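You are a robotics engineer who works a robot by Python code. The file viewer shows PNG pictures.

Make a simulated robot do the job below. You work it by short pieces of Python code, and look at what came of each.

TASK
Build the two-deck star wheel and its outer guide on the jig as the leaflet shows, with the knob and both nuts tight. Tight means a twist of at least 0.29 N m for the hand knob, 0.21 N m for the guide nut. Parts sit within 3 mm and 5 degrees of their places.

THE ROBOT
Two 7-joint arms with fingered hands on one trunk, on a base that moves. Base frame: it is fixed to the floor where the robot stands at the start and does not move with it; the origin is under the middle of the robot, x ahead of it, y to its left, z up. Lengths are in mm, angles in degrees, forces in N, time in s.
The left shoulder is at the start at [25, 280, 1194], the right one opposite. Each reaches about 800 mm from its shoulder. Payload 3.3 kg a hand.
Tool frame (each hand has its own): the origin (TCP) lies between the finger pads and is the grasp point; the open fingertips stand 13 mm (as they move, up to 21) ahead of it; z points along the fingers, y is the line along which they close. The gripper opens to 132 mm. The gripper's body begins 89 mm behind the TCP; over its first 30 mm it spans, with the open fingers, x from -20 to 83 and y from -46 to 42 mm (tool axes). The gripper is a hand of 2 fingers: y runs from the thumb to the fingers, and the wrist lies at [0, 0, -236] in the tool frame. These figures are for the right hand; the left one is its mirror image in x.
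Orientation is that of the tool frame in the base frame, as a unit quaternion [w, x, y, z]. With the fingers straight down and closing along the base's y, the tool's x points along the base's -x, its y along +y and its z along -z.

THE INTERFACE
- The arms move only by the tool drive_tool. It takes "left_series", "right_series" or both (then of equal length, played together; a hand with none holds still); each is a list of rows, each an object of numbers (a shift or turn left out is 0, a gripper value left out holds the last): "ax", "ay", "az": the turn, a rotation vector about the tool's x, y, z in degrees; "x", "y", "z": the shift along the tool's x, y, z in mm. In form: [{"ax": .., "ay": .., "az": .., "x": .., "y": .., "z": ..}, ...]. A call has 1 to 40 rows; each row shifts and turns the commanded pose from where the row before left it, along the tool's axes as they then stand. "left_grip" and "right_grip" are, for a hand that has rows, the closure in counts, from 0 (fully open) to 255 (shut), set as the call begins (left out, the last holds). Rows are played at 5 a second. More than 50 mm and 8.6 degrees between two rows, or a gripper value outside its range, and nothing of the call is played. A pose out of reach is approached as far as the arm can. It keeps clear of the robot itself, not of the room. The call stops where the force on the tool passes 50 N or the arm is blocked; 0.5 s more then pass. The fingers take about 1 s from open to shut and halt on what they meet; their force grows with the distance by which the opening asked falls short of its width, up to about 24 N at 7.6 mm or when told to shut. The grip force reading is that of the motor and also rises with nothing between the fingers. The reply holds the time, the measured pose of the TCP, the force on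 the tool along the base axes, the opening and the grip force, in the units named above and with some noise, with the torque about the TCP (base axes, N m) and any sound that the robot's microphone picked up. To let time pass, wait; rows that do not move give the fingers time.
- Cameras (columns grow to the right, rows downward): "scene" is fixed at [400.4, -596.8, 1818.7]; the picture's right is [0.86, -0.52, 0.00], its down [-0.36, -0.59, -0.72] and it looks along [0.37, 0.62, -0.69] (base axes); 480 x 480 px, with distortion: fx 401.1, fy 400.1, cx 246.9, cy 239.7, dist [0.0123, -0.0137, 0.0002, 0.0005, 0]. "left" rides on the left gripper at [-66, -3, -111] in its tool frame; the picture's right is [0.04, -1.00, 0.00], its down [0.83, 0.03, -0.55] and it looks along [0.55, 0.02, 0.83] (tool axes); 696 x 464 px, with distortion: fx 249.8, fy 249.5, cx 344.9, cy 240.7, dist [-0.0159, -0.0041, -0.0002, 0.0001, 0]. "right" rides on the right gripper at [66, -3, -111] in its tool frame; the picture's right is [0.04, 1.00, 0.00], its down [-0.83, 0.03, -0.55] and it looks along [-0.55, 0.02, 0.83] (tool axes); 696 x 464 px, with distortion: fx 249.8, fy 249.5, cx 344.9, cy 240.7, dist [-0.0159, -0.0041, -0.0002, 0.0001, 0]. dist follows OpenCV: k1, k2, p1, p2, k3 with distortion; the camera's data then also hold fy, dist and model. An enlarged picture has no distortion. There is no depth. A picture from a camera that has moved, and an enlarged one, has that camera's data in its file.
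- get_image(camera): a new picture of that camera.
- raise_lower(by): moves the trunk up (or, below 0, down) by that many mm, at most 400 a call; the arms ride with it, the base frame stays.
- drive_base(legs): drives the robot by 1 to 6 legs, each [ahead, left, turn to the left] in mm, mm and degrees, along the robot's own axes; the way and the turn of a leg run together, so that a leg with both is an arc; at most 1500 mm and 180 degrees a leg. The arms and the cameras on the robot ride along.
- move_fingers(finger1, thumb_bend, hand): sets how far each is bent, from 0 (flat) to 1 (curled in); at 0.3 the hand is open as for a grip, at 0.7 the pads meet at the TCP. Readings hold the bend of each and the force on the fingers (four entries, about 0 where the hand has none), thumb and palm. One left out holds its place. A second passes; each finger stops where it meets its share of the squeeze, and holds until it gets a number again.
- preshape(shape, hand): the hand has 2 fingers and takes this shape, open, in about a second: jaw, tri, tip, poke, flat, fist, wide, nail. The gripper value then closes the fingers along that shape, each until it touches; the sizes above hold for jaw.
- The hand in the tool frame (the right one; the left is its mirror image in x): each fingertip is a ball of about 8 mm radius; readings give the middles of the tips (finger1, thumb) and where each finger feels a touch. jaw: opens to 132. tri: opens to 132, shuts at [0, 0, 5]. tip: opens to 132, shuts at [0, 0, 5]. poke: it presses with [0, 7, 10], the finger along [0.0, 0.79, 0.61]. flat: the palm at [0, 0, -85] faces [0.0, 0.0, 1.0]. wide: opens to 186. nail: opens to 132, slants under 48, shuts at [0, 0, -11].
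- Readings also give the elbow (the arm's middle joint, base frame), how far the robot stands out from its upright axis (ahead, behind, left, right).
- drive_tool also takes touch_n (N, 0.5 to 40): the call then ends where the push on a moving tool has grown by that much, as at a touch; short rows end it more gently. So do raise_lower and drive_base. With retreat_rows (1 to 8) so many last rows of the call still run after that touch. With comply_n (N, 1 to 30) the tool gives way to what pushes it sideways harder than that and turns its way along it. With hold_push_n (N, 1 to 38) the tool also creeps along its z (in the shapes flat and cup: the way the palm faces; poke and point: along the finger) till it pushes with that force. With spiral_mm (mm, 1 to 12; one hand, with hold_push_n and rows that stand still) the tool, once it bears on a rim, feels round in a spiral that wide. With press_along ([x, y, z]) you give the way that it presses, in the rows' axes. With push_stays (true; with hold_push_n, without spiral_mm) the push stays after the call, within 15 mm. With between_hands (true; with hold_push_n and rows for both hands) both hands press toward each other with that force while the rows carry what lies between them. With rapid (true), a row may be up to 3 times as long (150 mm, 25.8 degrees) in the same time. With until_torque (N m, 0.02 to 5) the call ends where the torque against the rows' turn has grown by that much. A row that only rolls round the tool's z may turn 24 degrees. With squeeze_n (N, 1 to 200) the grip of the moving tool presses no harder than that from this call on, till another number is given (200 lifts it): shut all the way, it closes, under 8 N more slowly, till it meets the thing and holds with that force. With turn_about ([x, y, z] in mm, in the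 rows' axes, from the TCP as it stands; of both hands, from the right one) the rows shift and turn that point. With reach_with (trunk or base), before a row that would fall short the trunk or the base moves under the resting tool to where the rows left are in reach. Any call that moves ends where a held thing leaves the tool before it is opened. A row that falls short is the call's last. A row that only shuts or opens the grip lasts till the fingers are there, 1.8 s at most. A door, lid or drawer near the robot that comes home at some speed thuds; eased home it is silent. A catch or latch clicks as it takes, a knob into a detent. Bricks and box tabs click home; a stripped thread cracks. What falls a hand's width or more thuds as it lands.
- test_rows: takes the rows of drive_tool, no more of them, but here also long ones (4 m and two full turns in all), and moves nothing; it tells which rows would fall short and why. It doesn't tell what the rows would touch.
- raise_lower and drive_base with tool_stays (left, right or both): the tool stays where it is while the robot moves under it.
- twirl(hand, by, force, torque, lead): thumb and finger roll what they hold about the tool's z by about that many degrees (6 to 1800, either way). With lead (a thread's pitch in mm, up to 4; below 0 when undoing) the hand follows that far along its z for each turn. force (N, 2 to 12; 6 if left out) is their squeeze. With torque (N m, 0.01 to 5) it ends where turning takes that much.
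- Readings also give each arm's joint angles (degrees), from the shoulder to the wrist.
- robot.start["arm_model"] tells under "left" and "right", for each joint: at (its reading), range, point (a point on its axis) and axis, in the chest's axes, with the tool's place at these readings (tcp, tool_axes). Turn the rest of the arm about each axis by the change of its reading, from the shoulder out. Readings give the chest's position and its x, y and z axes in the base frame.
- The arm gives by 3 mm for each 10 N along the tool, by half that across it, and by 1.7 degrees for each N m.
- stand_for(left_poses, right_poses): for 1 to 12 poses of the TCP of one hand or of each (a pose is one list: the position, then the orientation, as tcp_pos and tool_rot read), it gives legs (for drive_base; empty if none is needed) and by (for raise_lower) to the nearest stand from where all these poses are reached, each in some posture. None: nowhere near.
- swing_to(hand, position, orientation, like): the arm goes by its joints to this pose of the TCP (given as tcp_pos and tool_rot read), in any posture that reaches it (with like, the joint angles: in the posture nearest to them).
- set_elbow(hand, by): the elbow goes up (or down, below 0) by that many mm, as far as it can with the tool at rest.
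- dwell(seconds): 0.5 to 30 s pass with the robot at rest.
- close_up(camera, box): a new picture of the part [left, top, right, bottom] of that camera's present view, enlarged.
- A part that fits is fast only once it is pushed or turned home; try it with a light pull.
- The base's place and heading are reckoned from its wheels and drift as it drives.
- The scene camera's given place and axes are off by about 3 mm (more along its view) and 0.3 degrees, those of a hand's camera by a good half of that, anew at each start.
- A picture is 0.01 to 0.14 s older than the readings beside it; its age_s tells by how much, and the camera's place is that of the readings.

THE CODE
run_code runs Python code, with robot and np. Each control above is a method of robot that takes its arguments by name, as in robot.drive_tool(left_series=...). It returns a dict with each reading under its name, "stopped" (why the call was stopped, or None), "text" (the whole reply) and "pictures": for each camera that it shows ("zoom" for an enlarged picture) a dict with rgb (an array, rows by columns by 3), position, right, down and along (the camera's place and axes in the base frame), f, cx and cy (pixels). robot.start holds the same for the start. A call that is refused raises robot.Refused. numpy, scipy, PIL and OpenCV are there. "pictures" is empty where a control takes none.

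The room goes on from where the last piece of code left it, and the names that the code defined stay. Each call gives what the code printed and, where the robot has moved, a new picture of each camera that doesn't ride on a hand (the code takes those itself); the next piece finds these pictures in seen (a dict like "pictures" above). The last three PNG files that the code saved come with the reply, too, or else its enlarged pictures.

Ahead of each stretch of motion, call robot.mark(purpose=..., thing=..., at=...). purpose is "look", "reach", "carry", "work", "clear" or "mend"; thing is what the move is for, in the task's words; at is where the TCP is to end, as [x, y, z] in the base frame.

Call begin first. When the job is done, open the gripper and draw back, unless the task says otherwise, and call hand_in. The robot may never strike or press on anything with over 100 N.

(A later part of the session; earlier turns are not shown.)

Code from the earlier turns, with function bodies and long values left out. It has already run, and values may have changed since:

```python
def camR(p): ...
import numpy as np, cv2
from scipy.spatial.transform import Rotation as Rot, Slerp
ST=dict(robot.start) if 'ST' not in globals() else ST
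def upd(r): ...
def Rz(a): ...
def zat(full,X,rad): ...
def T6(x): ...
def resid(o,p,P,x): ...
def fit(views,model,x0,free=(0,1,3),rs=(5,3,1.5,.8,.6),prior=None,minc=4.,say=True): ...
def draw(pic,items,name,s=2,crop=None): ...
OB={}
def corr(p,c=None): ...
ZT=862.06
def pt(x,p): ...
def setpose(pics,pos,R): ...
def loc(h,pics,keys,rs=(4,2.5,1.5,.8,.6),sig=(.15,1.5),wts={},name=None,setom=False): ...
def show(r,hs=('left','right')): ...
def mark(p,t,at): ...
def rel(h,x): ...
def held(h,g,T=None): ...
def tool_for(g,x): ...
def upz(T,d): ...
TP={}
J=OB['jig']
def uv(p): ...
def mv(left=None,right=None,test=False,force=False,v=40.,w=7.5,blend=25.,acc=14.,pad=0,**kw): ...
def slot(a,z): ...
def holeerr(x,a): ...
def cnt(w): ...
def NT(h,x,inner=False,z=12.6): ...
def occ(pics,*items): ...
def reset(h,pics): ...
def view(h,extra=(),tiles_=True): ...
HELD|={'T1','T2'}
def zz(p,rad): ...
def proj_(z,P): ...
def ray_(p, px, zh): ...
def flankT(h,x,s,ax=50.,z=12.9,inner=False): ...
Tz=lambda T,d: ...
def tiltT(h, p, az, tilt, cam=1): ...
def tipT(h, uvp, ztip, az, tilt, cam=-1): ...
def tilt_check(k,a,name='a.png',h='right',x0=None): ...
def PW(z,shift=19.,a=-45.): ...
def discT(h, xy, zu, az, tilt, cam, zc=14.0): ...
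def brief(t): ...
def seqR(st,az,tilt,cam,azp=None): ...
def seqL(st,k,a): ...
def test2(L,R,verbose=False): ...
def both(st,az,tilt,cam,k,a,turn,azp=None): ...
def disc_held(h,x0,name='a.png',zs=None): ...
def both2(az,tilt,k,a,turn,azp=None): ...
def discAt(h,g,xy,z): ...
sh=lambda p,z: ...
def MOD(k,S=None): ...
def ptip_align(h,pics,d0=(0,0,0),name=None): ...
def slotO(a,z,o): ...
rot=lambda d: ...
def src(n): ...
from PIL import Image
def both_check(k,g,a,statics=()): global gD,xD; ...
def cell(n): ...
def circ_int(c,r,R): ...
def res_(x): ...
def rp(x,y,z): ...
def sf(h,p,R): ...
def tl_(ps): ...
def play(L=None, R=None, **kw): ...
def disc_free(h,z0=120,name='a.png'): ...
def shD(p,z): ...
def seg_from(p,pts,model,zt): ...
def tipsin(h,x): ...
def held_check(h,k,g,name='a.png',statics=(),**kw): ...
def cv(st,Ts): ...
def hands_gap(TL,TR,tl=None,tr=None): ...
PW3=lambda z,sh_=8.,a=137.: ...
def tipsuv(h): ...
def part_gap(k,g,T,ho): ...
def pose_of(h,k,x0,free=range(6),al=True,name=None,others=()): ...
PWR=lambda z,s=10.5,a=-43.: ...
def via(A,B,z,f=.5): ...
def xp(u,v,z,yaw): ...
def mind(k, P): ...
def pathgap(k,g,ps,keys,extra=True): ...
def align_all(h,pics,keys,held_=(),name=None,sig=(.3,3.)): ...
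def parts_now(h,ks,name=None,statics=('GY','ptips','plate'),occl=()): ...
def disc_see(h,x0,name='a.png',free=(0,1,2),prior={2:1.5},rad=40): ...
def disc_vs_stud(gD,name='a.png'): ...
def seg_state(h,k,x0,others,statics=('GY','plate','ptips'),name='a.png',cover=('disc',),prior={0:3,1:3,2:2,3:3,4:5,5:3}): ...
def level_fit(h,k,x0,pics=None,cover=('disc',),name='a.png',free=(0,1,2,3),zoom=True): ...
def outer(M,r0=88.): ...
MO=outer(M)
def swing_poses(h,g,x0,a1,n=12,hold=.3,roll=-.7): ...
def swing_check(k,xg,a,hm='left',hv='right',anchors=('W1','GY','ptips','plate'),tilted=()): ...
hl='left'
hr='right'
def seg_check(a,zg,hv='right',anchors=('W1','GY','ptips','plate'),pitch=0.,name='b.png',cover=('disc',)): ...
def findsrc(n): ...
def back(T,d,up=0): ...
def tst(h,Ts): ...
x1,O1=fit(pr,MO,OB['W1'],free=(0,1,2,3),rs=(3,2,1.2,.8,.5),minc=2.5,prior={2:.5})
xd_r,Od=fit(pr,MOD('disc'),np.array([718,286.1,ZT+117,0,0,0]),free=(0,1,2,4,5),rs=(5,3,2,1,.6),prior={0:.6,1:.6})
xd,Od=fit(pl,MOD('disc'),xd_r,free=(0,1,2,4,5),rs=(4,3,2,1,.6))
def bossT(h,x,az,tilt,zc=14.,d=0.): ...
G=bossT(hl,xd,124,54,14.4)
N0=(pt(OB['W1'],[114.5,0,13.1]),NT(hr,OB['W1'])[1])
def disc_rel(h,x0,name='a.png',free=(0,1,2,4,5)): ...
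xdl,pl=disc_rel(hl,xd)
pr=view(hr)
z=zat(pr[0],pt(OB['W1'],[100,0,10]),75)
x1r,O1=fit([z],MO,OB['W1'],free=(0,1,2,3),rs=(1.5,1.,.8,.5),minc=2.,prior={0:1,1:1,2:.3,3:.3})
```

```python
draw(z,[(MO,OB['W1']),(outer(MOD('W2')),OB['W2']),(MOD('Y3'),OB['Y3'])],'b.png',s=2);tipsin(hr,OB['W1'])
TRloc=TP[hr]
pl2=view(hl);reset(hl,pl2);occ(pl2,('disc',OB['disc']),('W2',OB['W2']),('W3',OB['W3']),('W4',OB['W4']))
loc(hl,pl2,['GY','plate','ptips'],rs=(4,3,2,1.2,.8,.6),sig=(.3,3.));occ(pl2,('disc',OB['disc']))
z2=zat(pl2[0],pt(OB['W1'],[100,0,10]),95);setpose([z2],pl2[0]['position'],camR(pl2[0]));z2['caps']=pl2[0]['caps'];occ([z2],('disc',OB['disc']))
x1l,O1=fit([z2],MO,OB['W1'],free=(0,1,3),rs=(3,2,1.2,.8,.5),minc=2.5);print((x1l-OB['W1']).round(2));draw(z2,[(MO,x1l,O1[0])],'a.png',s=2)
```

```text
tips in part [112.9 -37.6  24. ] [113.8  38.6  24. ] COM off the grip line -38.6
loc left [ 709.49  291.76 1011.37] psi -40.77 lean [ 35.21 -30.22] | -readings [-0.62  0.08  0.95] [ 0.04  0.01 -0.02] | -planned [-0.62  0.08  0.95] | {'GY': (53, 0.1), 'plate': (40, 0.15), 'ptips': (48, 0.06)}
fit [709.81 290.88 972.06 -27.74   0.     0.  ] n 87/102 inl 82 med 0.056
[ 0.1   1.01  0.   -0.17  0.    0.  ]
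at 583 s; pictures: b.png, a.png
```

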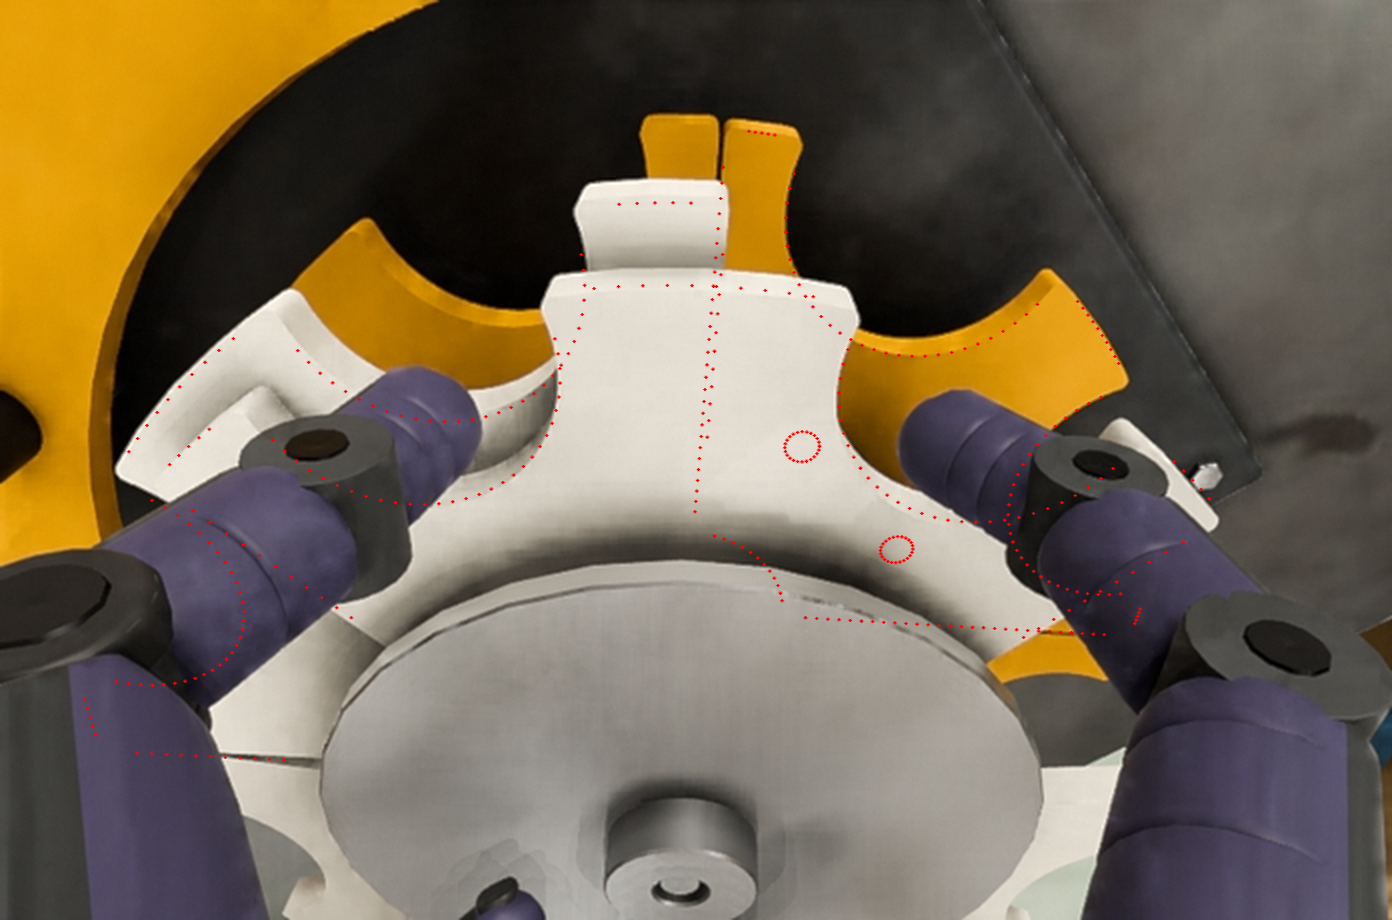

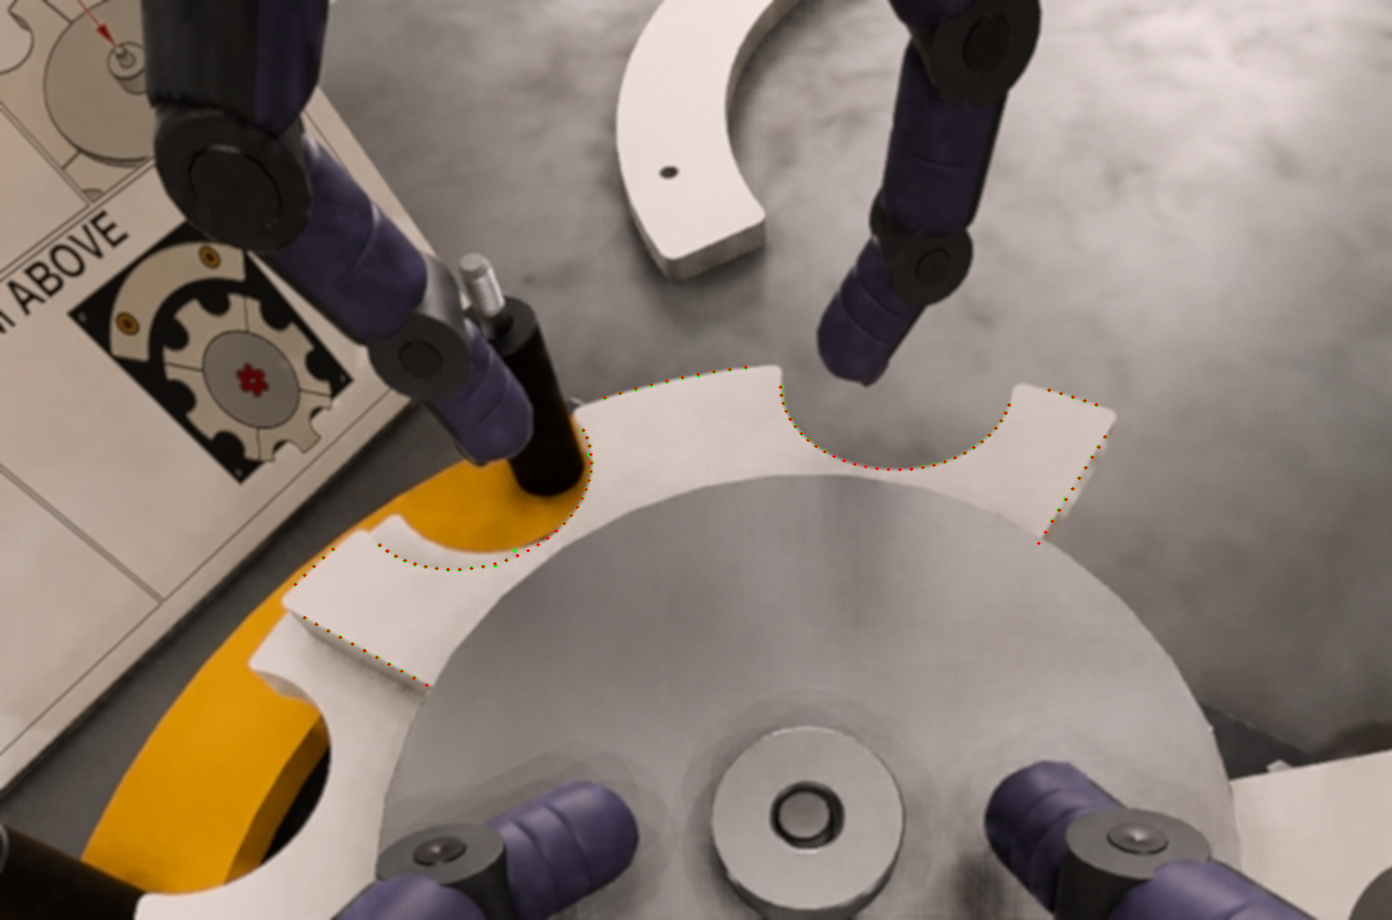

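```python
OB['W1']=x1l.copy();reset(hl,pl);TP[hr]=TRloc
G=bossT(hl,xdl,124,54,14.4,d=.2);xw=(x1l+np.array([709.71,289.87,ZT+110,-27.57,0,0]))/2;N0=(pt(xw,[114.3,0,13.3]),NT(hr,xw)[1])
r=mv(left=[upz(G,5),G],right=[upz(N0,7),N0],v=6,acc=3,blend=5)
xdl,pl=disc_rel(hl,xdl)
pr=view(hr);reset(hr,pr);occ(pr,('disc',OB['disc']),('W1',OB['W1']),('W2',OB['W2']))
loc(hr,pr,['GY','plate','ptips','Y3'],rs=(3,2,1.2,.8,.6),sig=(.3,3.));tipsin(hr,xw)
z=zat(pr[0],pt(OB['W1'],[100,0,10]),75);setpose([z],pr[0]['position'],camR(pr[0]));draw(z,[(MO,xw)],'b.png',s=2)
```

```text
5 rows t 584.8 stopped: None
left [714.73 288.22 999.3 ] psi -40.8 F [-0.3, 0.3, 0.3] T [0.01, -0.02, -0.01] w 51.5 gf 0.1 tips [[0.2, 33.4, 5.0], [0.2, -36.1, 4.7]] ff [1.0, 0.1] q [70, 6, -84, 67, -46, 18, 137]
right [812.37 235.99 983.7 ] psi -27.7 F [0.0, -0.3, -0.4] T [0.02, 0.01, 0.0] w 60.1 gf 0.1 tips [[-0.4, 37.8, 4.8], [0.4, -38.4, 4.7]] ff [0.0, 0.1] q [105, 26, -120, 102, -65, 9, -17]
  > left_touch: [[5.4, 34.6, 14.2], -]
  > left joints allow a turn about the tool's z of: [360.0, -70.0]
  > right joints allow a turn about the tool's z of: [190.0, -160.0]
  > stops so far: 1, the hardest at 53 N
disc [718.35 284.83 981.02   0.    -5.92  -2.52] inl 61 under 119.0 tips: past centre [-0.4, 1.5] side [-33.6, 35.8] height [13.5, 16.0]
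loc right [812.5  235.56 984.11] psi -27.62 lean [-0.21  0.2 ] | -readings [0.64 0.36 0.1 ] [ 0.11 -0.06  0.02] | -planned [0.64 0.36 0.1 ] | {'GY': (120, 0.09), 'plate': (68, 0.24), 'ptips': (48, 0.18), 'Y3': (31, 0.69)}
tips in part [116.  -38.7   7.2] [116.8  37.5   7.4] COM off the grip line -41.7
at 585 s; pictures: scene, a.png, b.png
```

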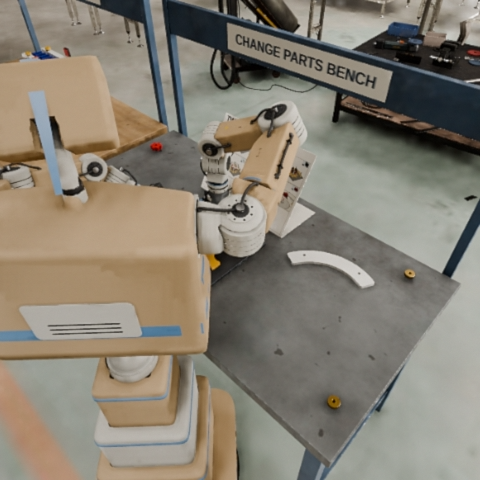

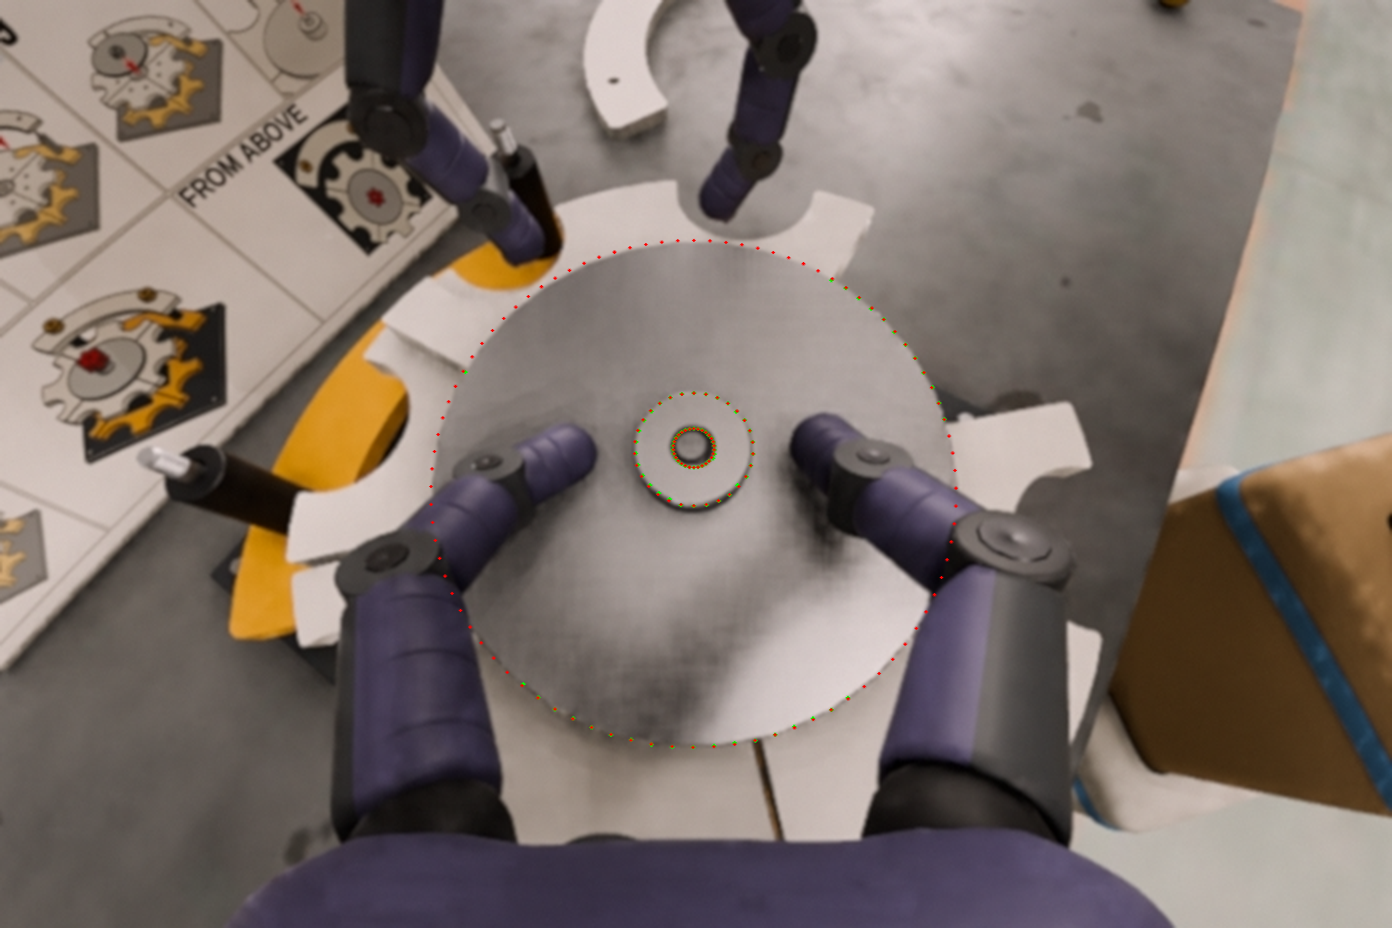

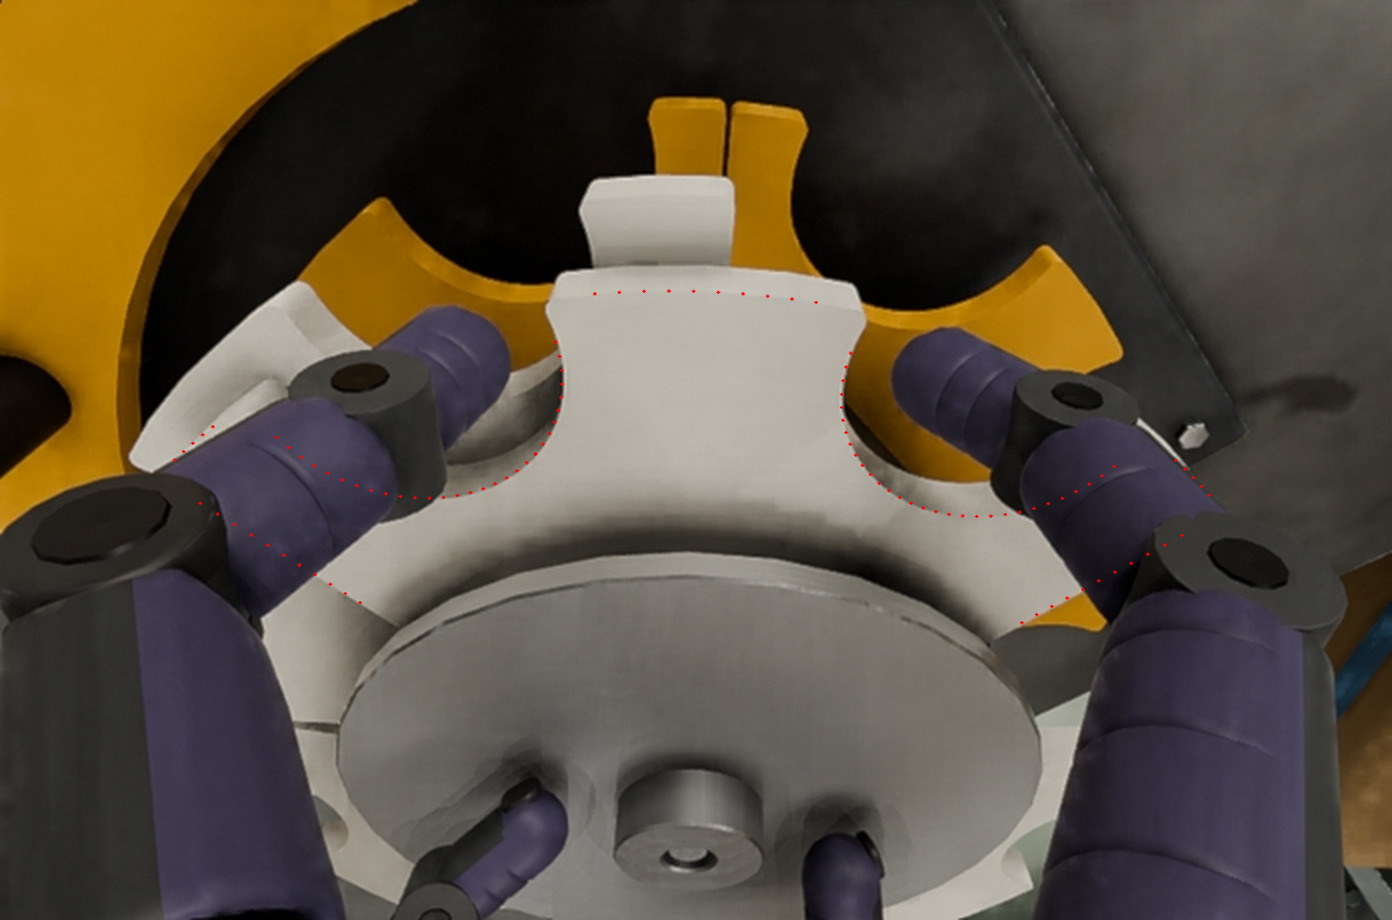

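```python
r=upd(robot.drive_tool(left_series=[dict(x=0)]*6,right_series=[dict(x=0)]*6,left_grip=255,right_grip=255));show(r)
HELD.update(('disc','W1'))
xdl,pl=disc_rel(hl,xdl);gD=rel(hl,xdl)
```

```text
t 587.4 stopped: None
left [713.58 285.64 997.3 ] psi -40.7 F [-0.4, -2.8, 0.8] T [0.02, -0.03, -0.02] w 27.1 gf 24.4 tips [[0.1, 21.4, 4.9], [0.2, -19.6, 4.6]] ff [21.4, 23.1] q [70, 6, -84, 67, -46, 18, 137]
right [812.27 236.1  983.8 ] psi -27.7 F [-0.8, 0.1, -1.0] T [-0.03, 0.01, -0.05] w 38.8 gf 24.2 tips [[0.0, 28.0, 5.3], [-0.3, -26.6, 4.2]] ff [22.5, 22.8] q [105, 26, -120, 102, -65, 9, -17]
  > left_mean force: [-0.16, -0.88, 1.25]
  > left_touch: [[0.2, 16.8, 4.3], [-0.7, -14.0, 4.6]]
  > right_mean force: [-0.18, 0.29, -0.12]
  > right_touch: [[0.2, 22.6, 4.7], [-0.8, -21.5, 4.7]]
  > left joints allow a turn about the tool's z of: [360.0, -70.0]
  > right joints allow a turn about the tool's z of: [190.0, -160.0]
  > stops so far: 1, the hardest at 53 N
disc [718.48 284.42 981.77   0.    -7.56  -2.04] inl 42 under 119.7 tips: past centre [-0.1, 1.8] side [-20.5, 20.3] height [11.8, 14.3]
at 587 s; pictures: scene, a.png
```

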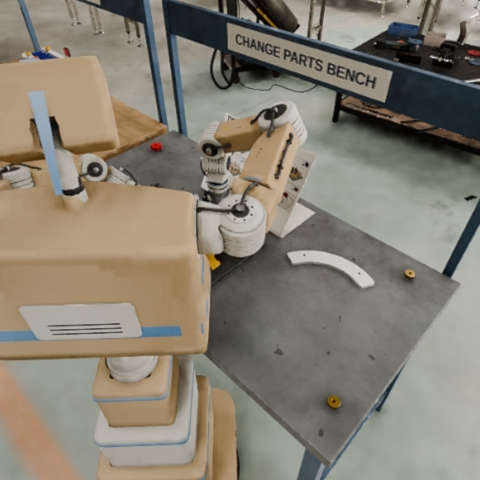

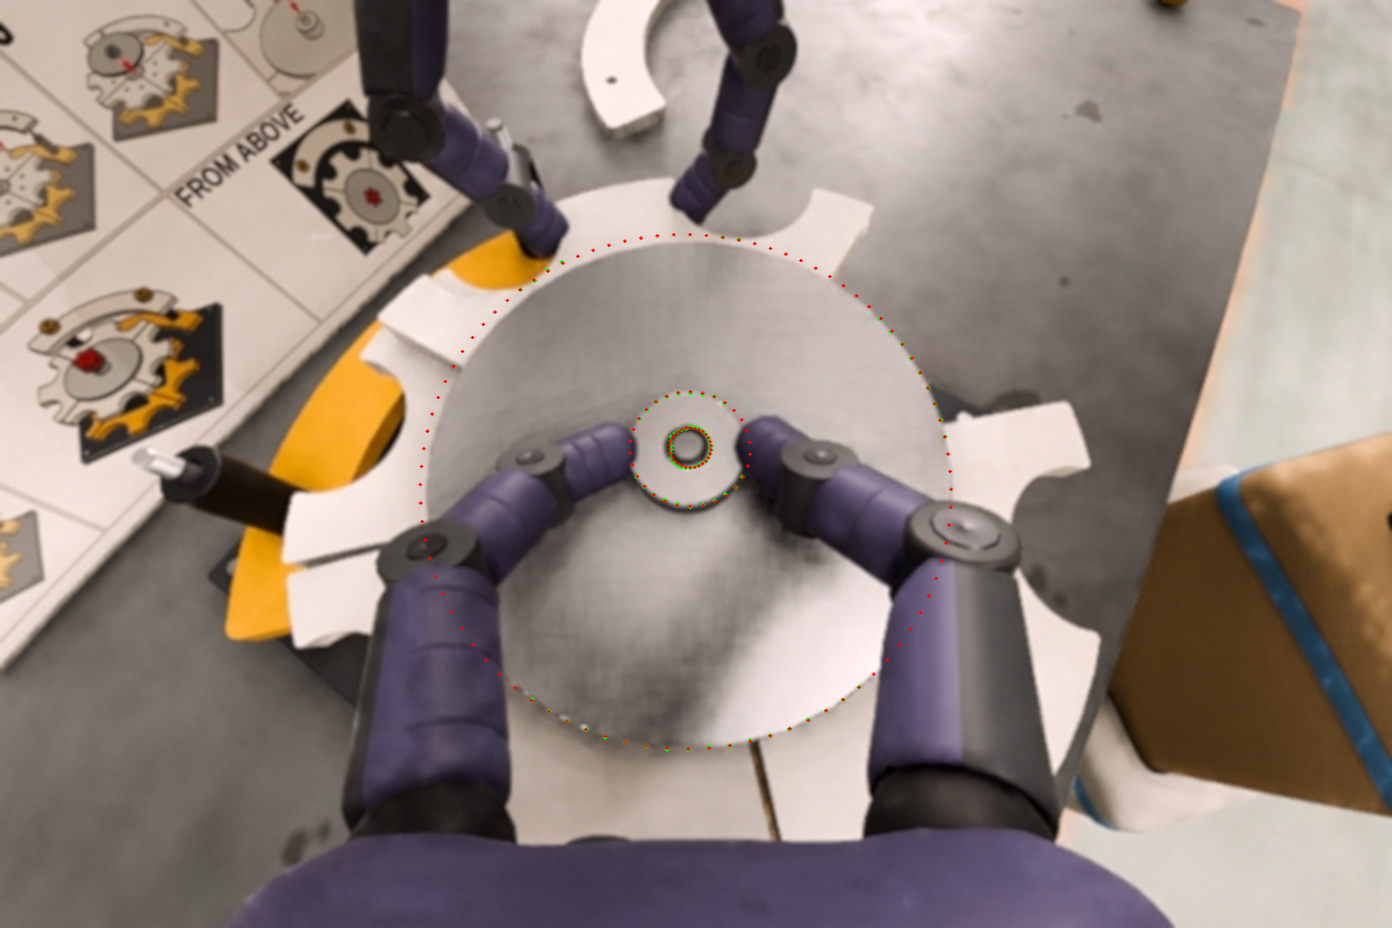

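```python
xd0=xdl.copy();xd0[4:]=[-5.7,-2.5];xd0[2]=ZT+119.1
Rd,_=T6(xd0);n_=Rd[:,2];ax=np.cross(n_,[0,0,1.]);rv=ax/np.linalg.norm(ax)*np.arcsin(np.linalg.norm(ax));c=pt(xd0,[0,0,8])
p0,R0=TP[hl];P=[]
for f in(.35,.7,1.):
    Q=Rot.from_rotvec(rv*f).as_matrix();P.append((c+Q@(p0-c)+[0,0,2.8*min(f*1.4,1)],Q@R0))
mark('work','clamp disc',P[-1][0])
r=play(P+[P[-1]]*2,None)
def disc_map(h,z0,name='a.png',anch=('GY','plate','ptips'),tilt0=(0,0),hide=('W2','W3','W4')):
    pics=view(h);reset(h,pics);x0=np.r_[OB['posts'][:2],ZT+z0,0,tilt0];occ(pics,('disc',x0),*[(k,OB[k]) for k in hide]);loc(h,pics,list(anch),rs=(4,3,2,1.2,.8,.6),sig=(.3,3.));occ(pics)
    M=MOD('disc');best=None
    for d in[(0,0,0),(-2,0,0),(2,0,0),(0,-3,-1),(0,3,1),(0,-5,-2)]:
        x,O=fit(pics,M,x0+np.r_[0,0,d[0],0,d[1],d[2]],free=(0,1,2,4,5),rs=(2.5,1.5,1,.6,.4),minc=2.,prior={0:1,1:1},say=False);n=(np.abs(resid(O[0],corr(pics[0]),M[0],x))<.2).sum()
        if best is None or n>best[0]:best=(n,x,O[0])
    n,x,O=best;print('disc',x.round(2),'inl',n,'under %.1f'%(x[2]-ZT));draw(pics[0],[(M,x,O)],name,s=2);return x,pics
xd,pl=disc_map(hl,122)
```

```text
t 588.5 stopped: None
left [715.78 285.7  999.2 ] psi -38.5 F [-0.8, -1.1, -2.7] T [-0.01, 0.0, 0.02] w 27.0 gf 24.0 tips [[0.1, 21.4, 4.9], [0.2, -19.6, 4.6]] ff [20.9, 23.0] q [74, 2, -85, 65, -51, 17, 141]
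right [812.57 235.79 983.7 ] psi -27.7 F [0.3, -1.0, -0.7] T [0.02, 0.03, -0.02] w 38.8 gf 23.9 tips [[0.0, 28.0, 5.3], [-0.3, -26.6, 4.2]] ff [22.7, 22.7] q [105, 26, -120, 102, -65, 9, -17]
  > left_mean force: [-1.04, -2.23, -2.74]
  > left_touch: [[1.6, 17.5, 4.6], [-1.0, -13.9, 5.5]]
  > right_mean force: [-0.05, 0.04, 0.0]
  > right_touch: [[0.2, 22.7, 5.1], [-0.2, -20.9, 4.0]]
  > left joints allow a turn about the tool's z of: [360.0, -60.0]
  > stops so far: 1, the hardest at 53 N
loc left [ 715.41  287.82 1001.24] psi -38.57 lean [ 31.56 -28.56] | -readings [-0.26  1.56  1.43] [-0.02  0.05 -0.16] | -planned [-0.26  1.56  1.43] | {'GY': (69, 0.22), 'plate': (56, 0.18), 'ptips': (48, 0.06)}
disc [718.41 286.58 982.41   0.     0.04  -0.88] inl 71 under 120.3
at 589 s; pictures: scene, a.png
```

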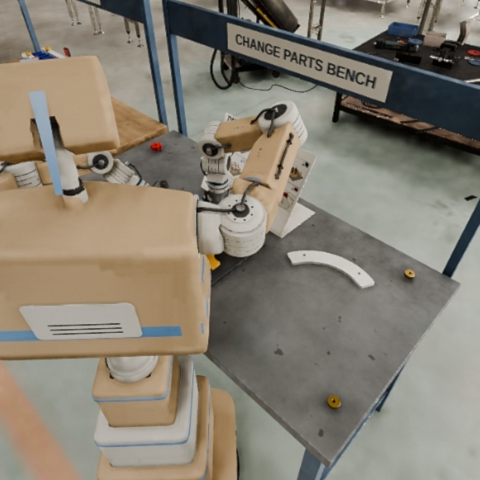

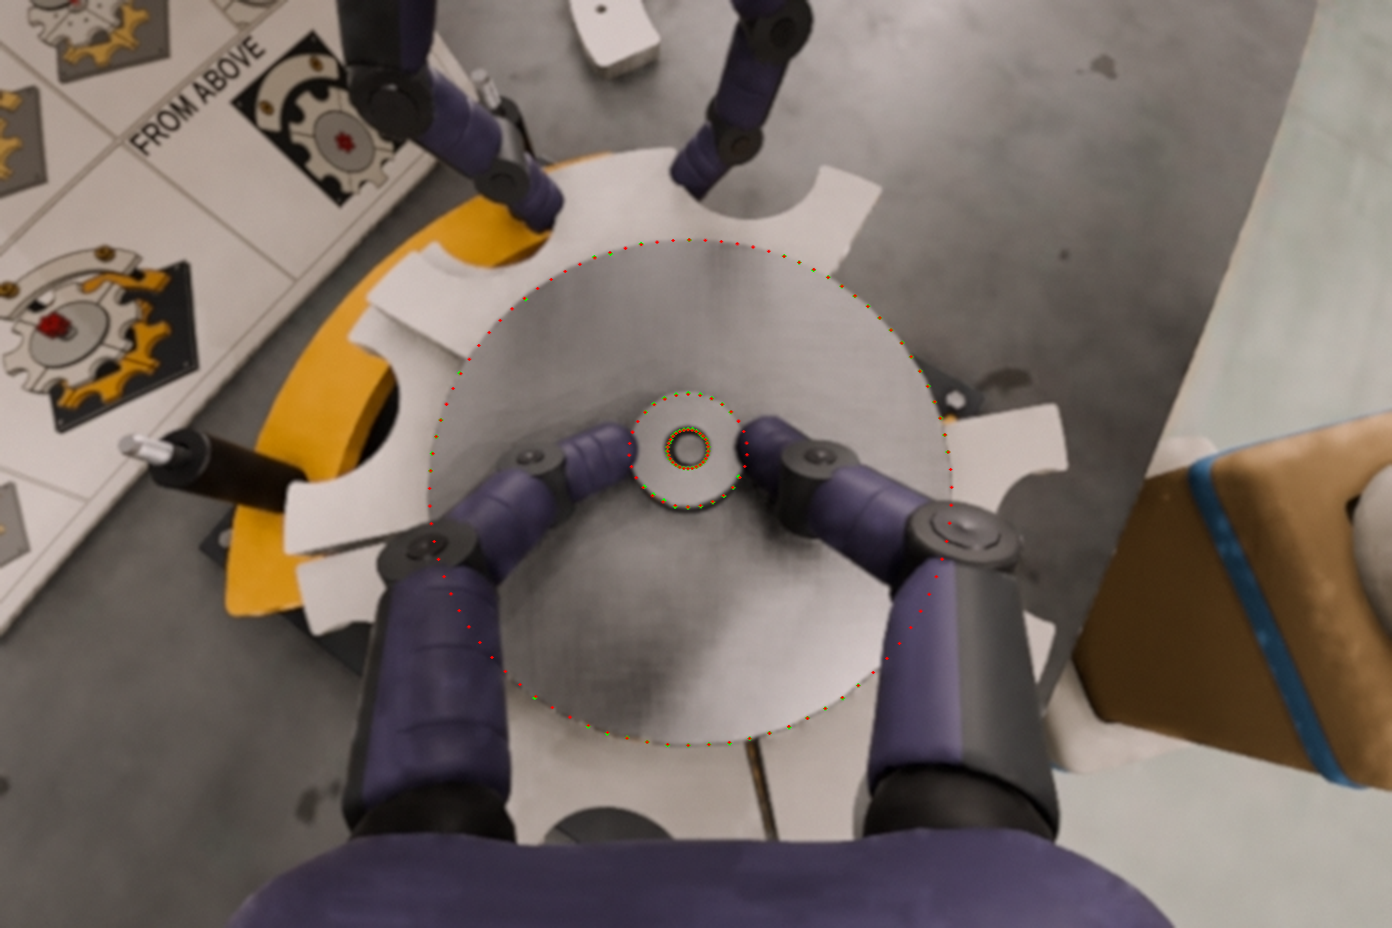

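```python
OB['disc']=xd.copy();gD=rel(hl,xd);TLloc=TP[hl]
def seg_fit(pics,x0,free=(0,1,3),name='a.png',cover=('disc',),rad=95,prior=None,dps=(0,)):
    z=zat(pics[0],pt(x0,[100,0,10]),rad);setpose([z],pics[0]['position'],camR(pics[0]));z['caps']=pics[0]['caps'];occ([z],*[(c,OB[c]) for c in cover]);best=None
    for dp in dps:
        x1=x0.copy();x1[4]+=dp;x1[:3]+=pt(x0,[114.5,0,5])-pt(x1,[114.5,0,5])
        x,O_=fit([z],MO,x1,free=free,rs=(3,2,1.2,.8,.5),minc=2.5,prior=prior,say=False);n=(np.abs(resid(O_[0],corr(z),MO[0],x))<.12).sum()
        if best is None or n>best[0]:best=(n,x,O_[0])
    n,x,O_=best;print('inl',n,x.round(2),'neck z %.1f'%(pt(x,[114.5,0,0])[2]-ZT))
    if name:draw(z,[(MO,x,O_)],name,s=2)
    return x
x1=seg_fit(pl,OB['W1']);print((x1-OB['W1']).round(2))
pr=view(hr);reset(hr,pr);occ(pr,('disc',OB['disc']),('W1',x1),('W2',OB['W2']))
loc(hr,pr,['GY','plate','ptips','Y3'],rs=(3,2,1.2,.8,.6),sig=(.3,3.));tipsin(hr,x1)
gN=rel(hr,x1)
P=swing_poses(hr,gN,x1,-90,roll=.7);print([(uv(p).round(0).tolist(),round(p[2]-ZT,1)) for p,R in P],uv(TP[hr][0]),TP[hr][0][2]-ZT)
print([int(hands_gap(TP[hl],T_)) for T_ in P]);print(test2([TP[hl]],P+[upz(P[-1],-12)]))
# lowest corner heights along the way (leading and trailing outer corners, inner corners)
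for T_ in P[::2]:
    Rw=T_[1]@gN[0];tw=T_[0]+T_[1]@gN[1];print([round(float((Rw@np.array(q)+tw)[2]-ZT),1) for q in([92,-92,0],[92,92,0],[20,-20,0],[20,20,0])],end=' ')
```

```text
inl 36 [710.31 290.34 972.06 -27.73   0.     0.  ] neck z 110.0
[ 0.49 -0.54  0.    0.    0.    0.  ]
loc right [812.67 235.36 984.09] psi -27.63 lean [-0.19  0.2 ] | -readings [0.58 0.39 0.07] [ 0.11 -0.09  0.02] | -planned [0.58 0.39 0.07] | {'GY': (118, 0.08), 'plate': (70, 0.27), 'ptips': (48, 0.19), 'Y3': (31, 0.72)}
tips in part [116.2 -29.    6.7] [115.8  25.6   7.9] COM off the grip line -41.3
[([75.0, -77.0], np.float64(122.9)), ([71.0, -81.0], np.float64(123.3)), ([65.0, -85.0], np.float64(123.3)), ([58.0, -90.0], np.float64(123.3)), ([51.0, -96.0], np.float64(123.3)), ([44.0, -103.0], np.float64(123.3)), ([35.0, -109.0], np.float64(123.3)), ([27.0, -113.0], np.float64(123.3)), ([18.0, -115.0], np.float64(123.3)), ([10.0, -116.0], np.float64(123.3)), ([4.0, -116.0], np.float64(123.3)), ([-0.0, -116.0], np.float64(123.3))] [ 77.74 -74.11] 122.02955526623043
[86, 87, 88, 90, 90, 91, 93, 93, 92, 91, 88, 86]
every row is in reach
[109.9, 111.4, 109.9, 110.2] [109.9, 112.1, 109.9, 110.4] [109.9, 112.1, 109.9, 110.4] [109.9, 112.1, 109.9, 110.4] [109.9, 112.1, 109.9, 110.4] [110.5, 111.6, 110.0, 110.3]
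at 589 s; pictures: scene, a.png
```

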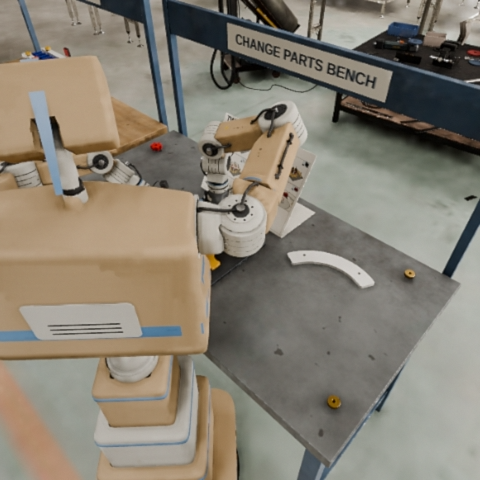

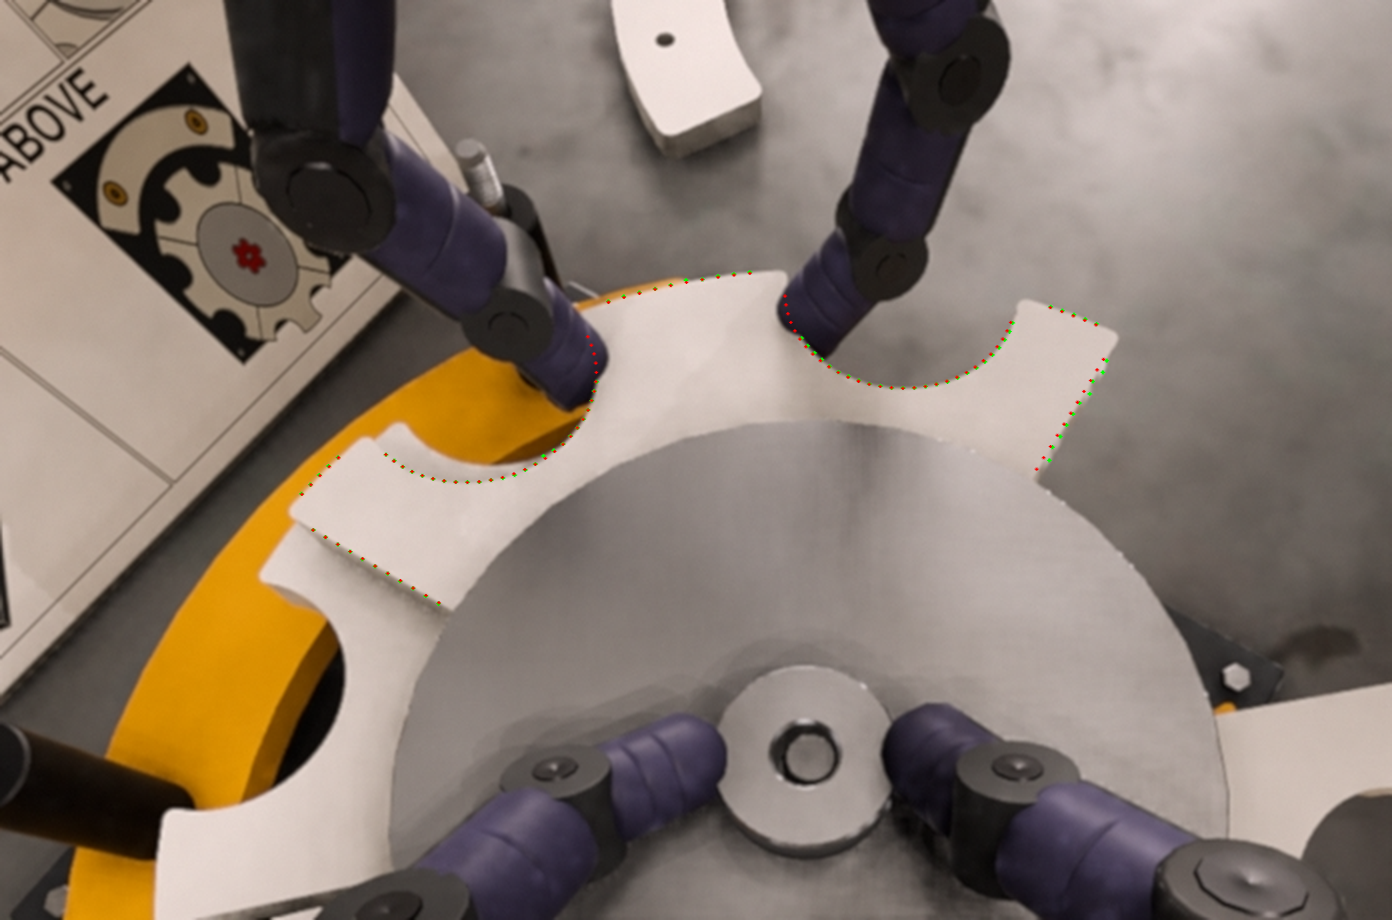

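```python
TP[hl]=TLloc;P=swing_poses(hr,gN,x1,-89.6,roll=-.7)
TLu=(TP[hl][0]+[-.1,-.25,1.6],TP[hl][1])
mark('carry','white segment',tool_for(gN,slot(-90,100))[0])
r=play([TLu]*len(P),P,touch_n=6.)
xd,pl=disc_map(hl,122,name=None,hide=('W2','W3','W4'));OB['disc']=xd.copy();TLloc=TP[hl]
xg=slot(-90,110);xg[4]=-2;xg[:3]+=pt(slot(-90,111.5),[114.5,0,0])-pt(xg,[114.5,0,0])
x1=seg_fit(pl,xg,free=(0,1,2,3,4),prior={2:3.},dps=(0,-3,2,-5));holeerr(x1,-90)
pr=view(hr);Image.fromarray(pr[0]['rgb']).resize((1392,928),Image.BICUBIC).save('b.png')
```

```text
t 593.2 stopped: None
left [ 715.08  285.61 1002.4 ] psi -38.5 F [0.2, 0.3, -2.5] T [0.02, 0.0, -0.01] w 26.0 gf 24.7 tips [[0.0, 20.0, 3.9], [0.7, -17.7, 4.5]] ff [21.1, 21.2] q [75, 2, -85, 65, -52, 16, 141]
right [749.85 176.25 985.  ] psi -73.7 F [1.4, -0.6, -0.3] T [-0.02, -0.03, -0.02] w 36.5 gf 23.5 tips [[0.1, 24.8, 4.5], [0.7, -25.0, 4.5]] ff [21.4, 22.9] q [103, 25, -112, 123, -70, 1, 50]
  > left_touch: [[0.3, 16.8, 4.3], [0.4, -13.8, 4.2]]
  > right_touch: [[0.1, 23.3, 4.1], [-0.3, -21.5, 4.4]]
  > left joints allow a turn about the tool's z of: [360.0, -60.0]
  > right joints allow a turn about the tool's z of: [120.0, -220.0]
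  > stops so far: 1, the hardest at 53 N
loc left [ 715.6   287.22 1003.22] psi -38.34 lean [ 31.65 -28.42] | -readings [0.55 1.46 0.93] [ 0.03 -0.01  0.09] | -planned [0.55 1.46 0.93] | {'GY': (72, 0.09), 'plate': (49, 0.24), 'ptips': (48, 0.2)}
disc [718.14 286.08 983.88   0.     1.15  -0.69] inl 61 under 121.8
inl 72 [717.96 288.35 971.98 -74.26  -1.02   0.  ] neck z 112.0
holes (radial, across, height): [ -2.32   0.42 110.96] [ -2.22   0.42 110.96] pitch -1.0 roll 0.0
at 593 s; pictures: scene, a.png, b.png
```

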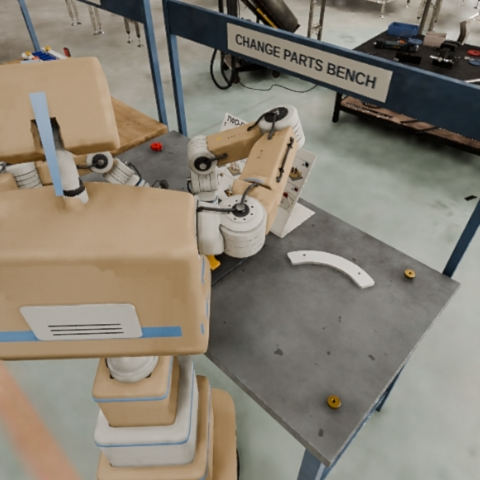

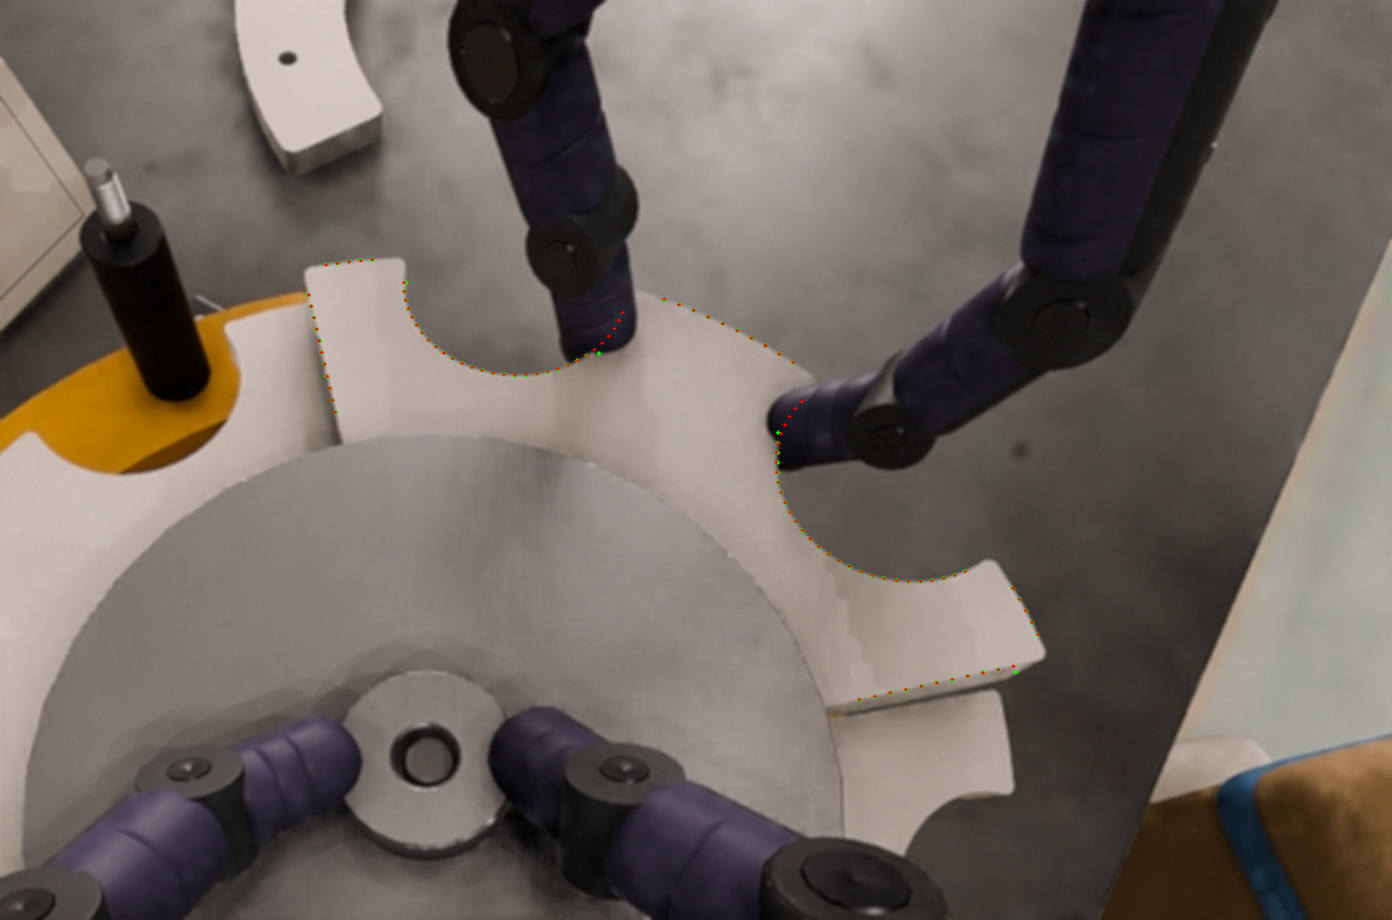

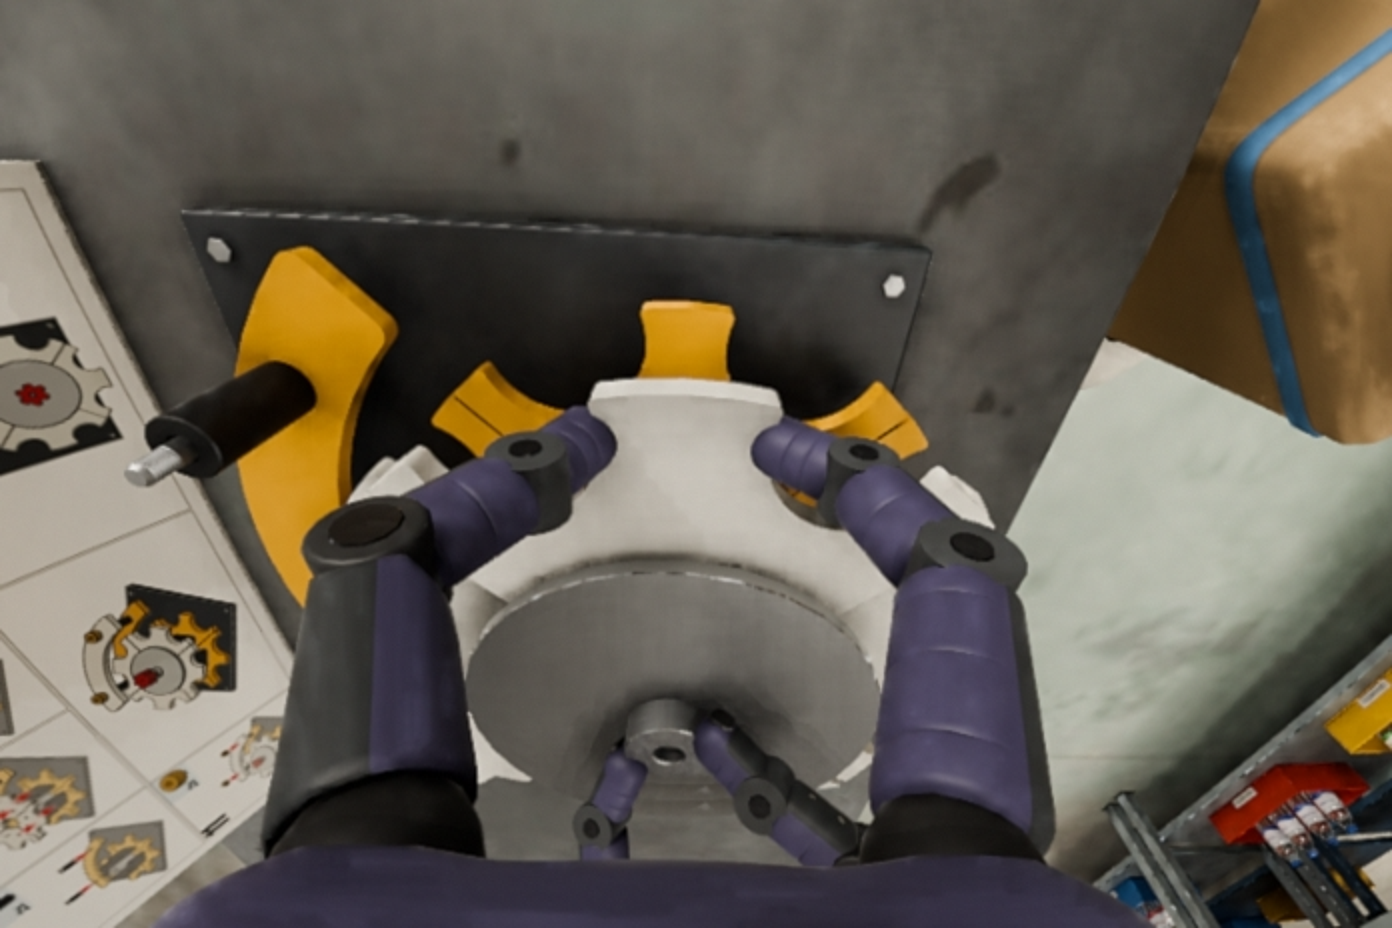

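```python
reset(hr,pr);occ(pr,('disc',OB['disc']),('W1',x1),('W2',OB['W2']),('W4',OB['W4']))
loc(hr,pr,['GY','plate','ptips','Y3'],rs=(3,2,1.2,.8,.6),sig=(.3,3.));xh=held(hr,gN);holeerr(xh,-90);print('neck z',pt(xh,[114.5,0,0])[2]-ZT);tipsin(hr,x1)
z=zat(pr[0],pt(x1,[100,0,10]),75);setpose([z],pr[0]['position'],camR(pr[0]));draw(z,[(MO,x1),(MOD('Y3'),OB['Y3'])],'b.png',s=2)
for k in('Y3','Y2','Y4'):
    xx,_=fit(pr,MOD(k),OB[k],free=(0,1),rs=(2,1.2,.8,.6),minc=2.5,say=False);print(k,Rz(-J[3])[:2,:2]@(xx-OB[k])[:2])
```

```text
loc right [747.41 176.41 984.88] psi -73.91 lean [ 0.52 -0.04] | -readings [-1.67  0.86 -1.12] [ 0.57 -0.12 -0.07] | -planned [-1.67  0.86 -1.12] | {'GY': (40, 0.24), 'plate': (106, 0.17), 'ptips': (24, 0.11), 'Y3': (44, 0.5)}
holes (radial, across, height): [ -2.78  -0.74 110.49] [ -2.49  -0.73 110.2 ] pitch -0.4 roll 0.4
neck z 110.7836247425239
tips in part [116.1 -26.8   6.1] [116.4  23.    6.5] COM off the grip line -41.5
Y3 [0.05 0.47]
Y2 [0.38 0.43]
Y4 [-0.54  0.17]
at 593 s; pictures: b.png
```

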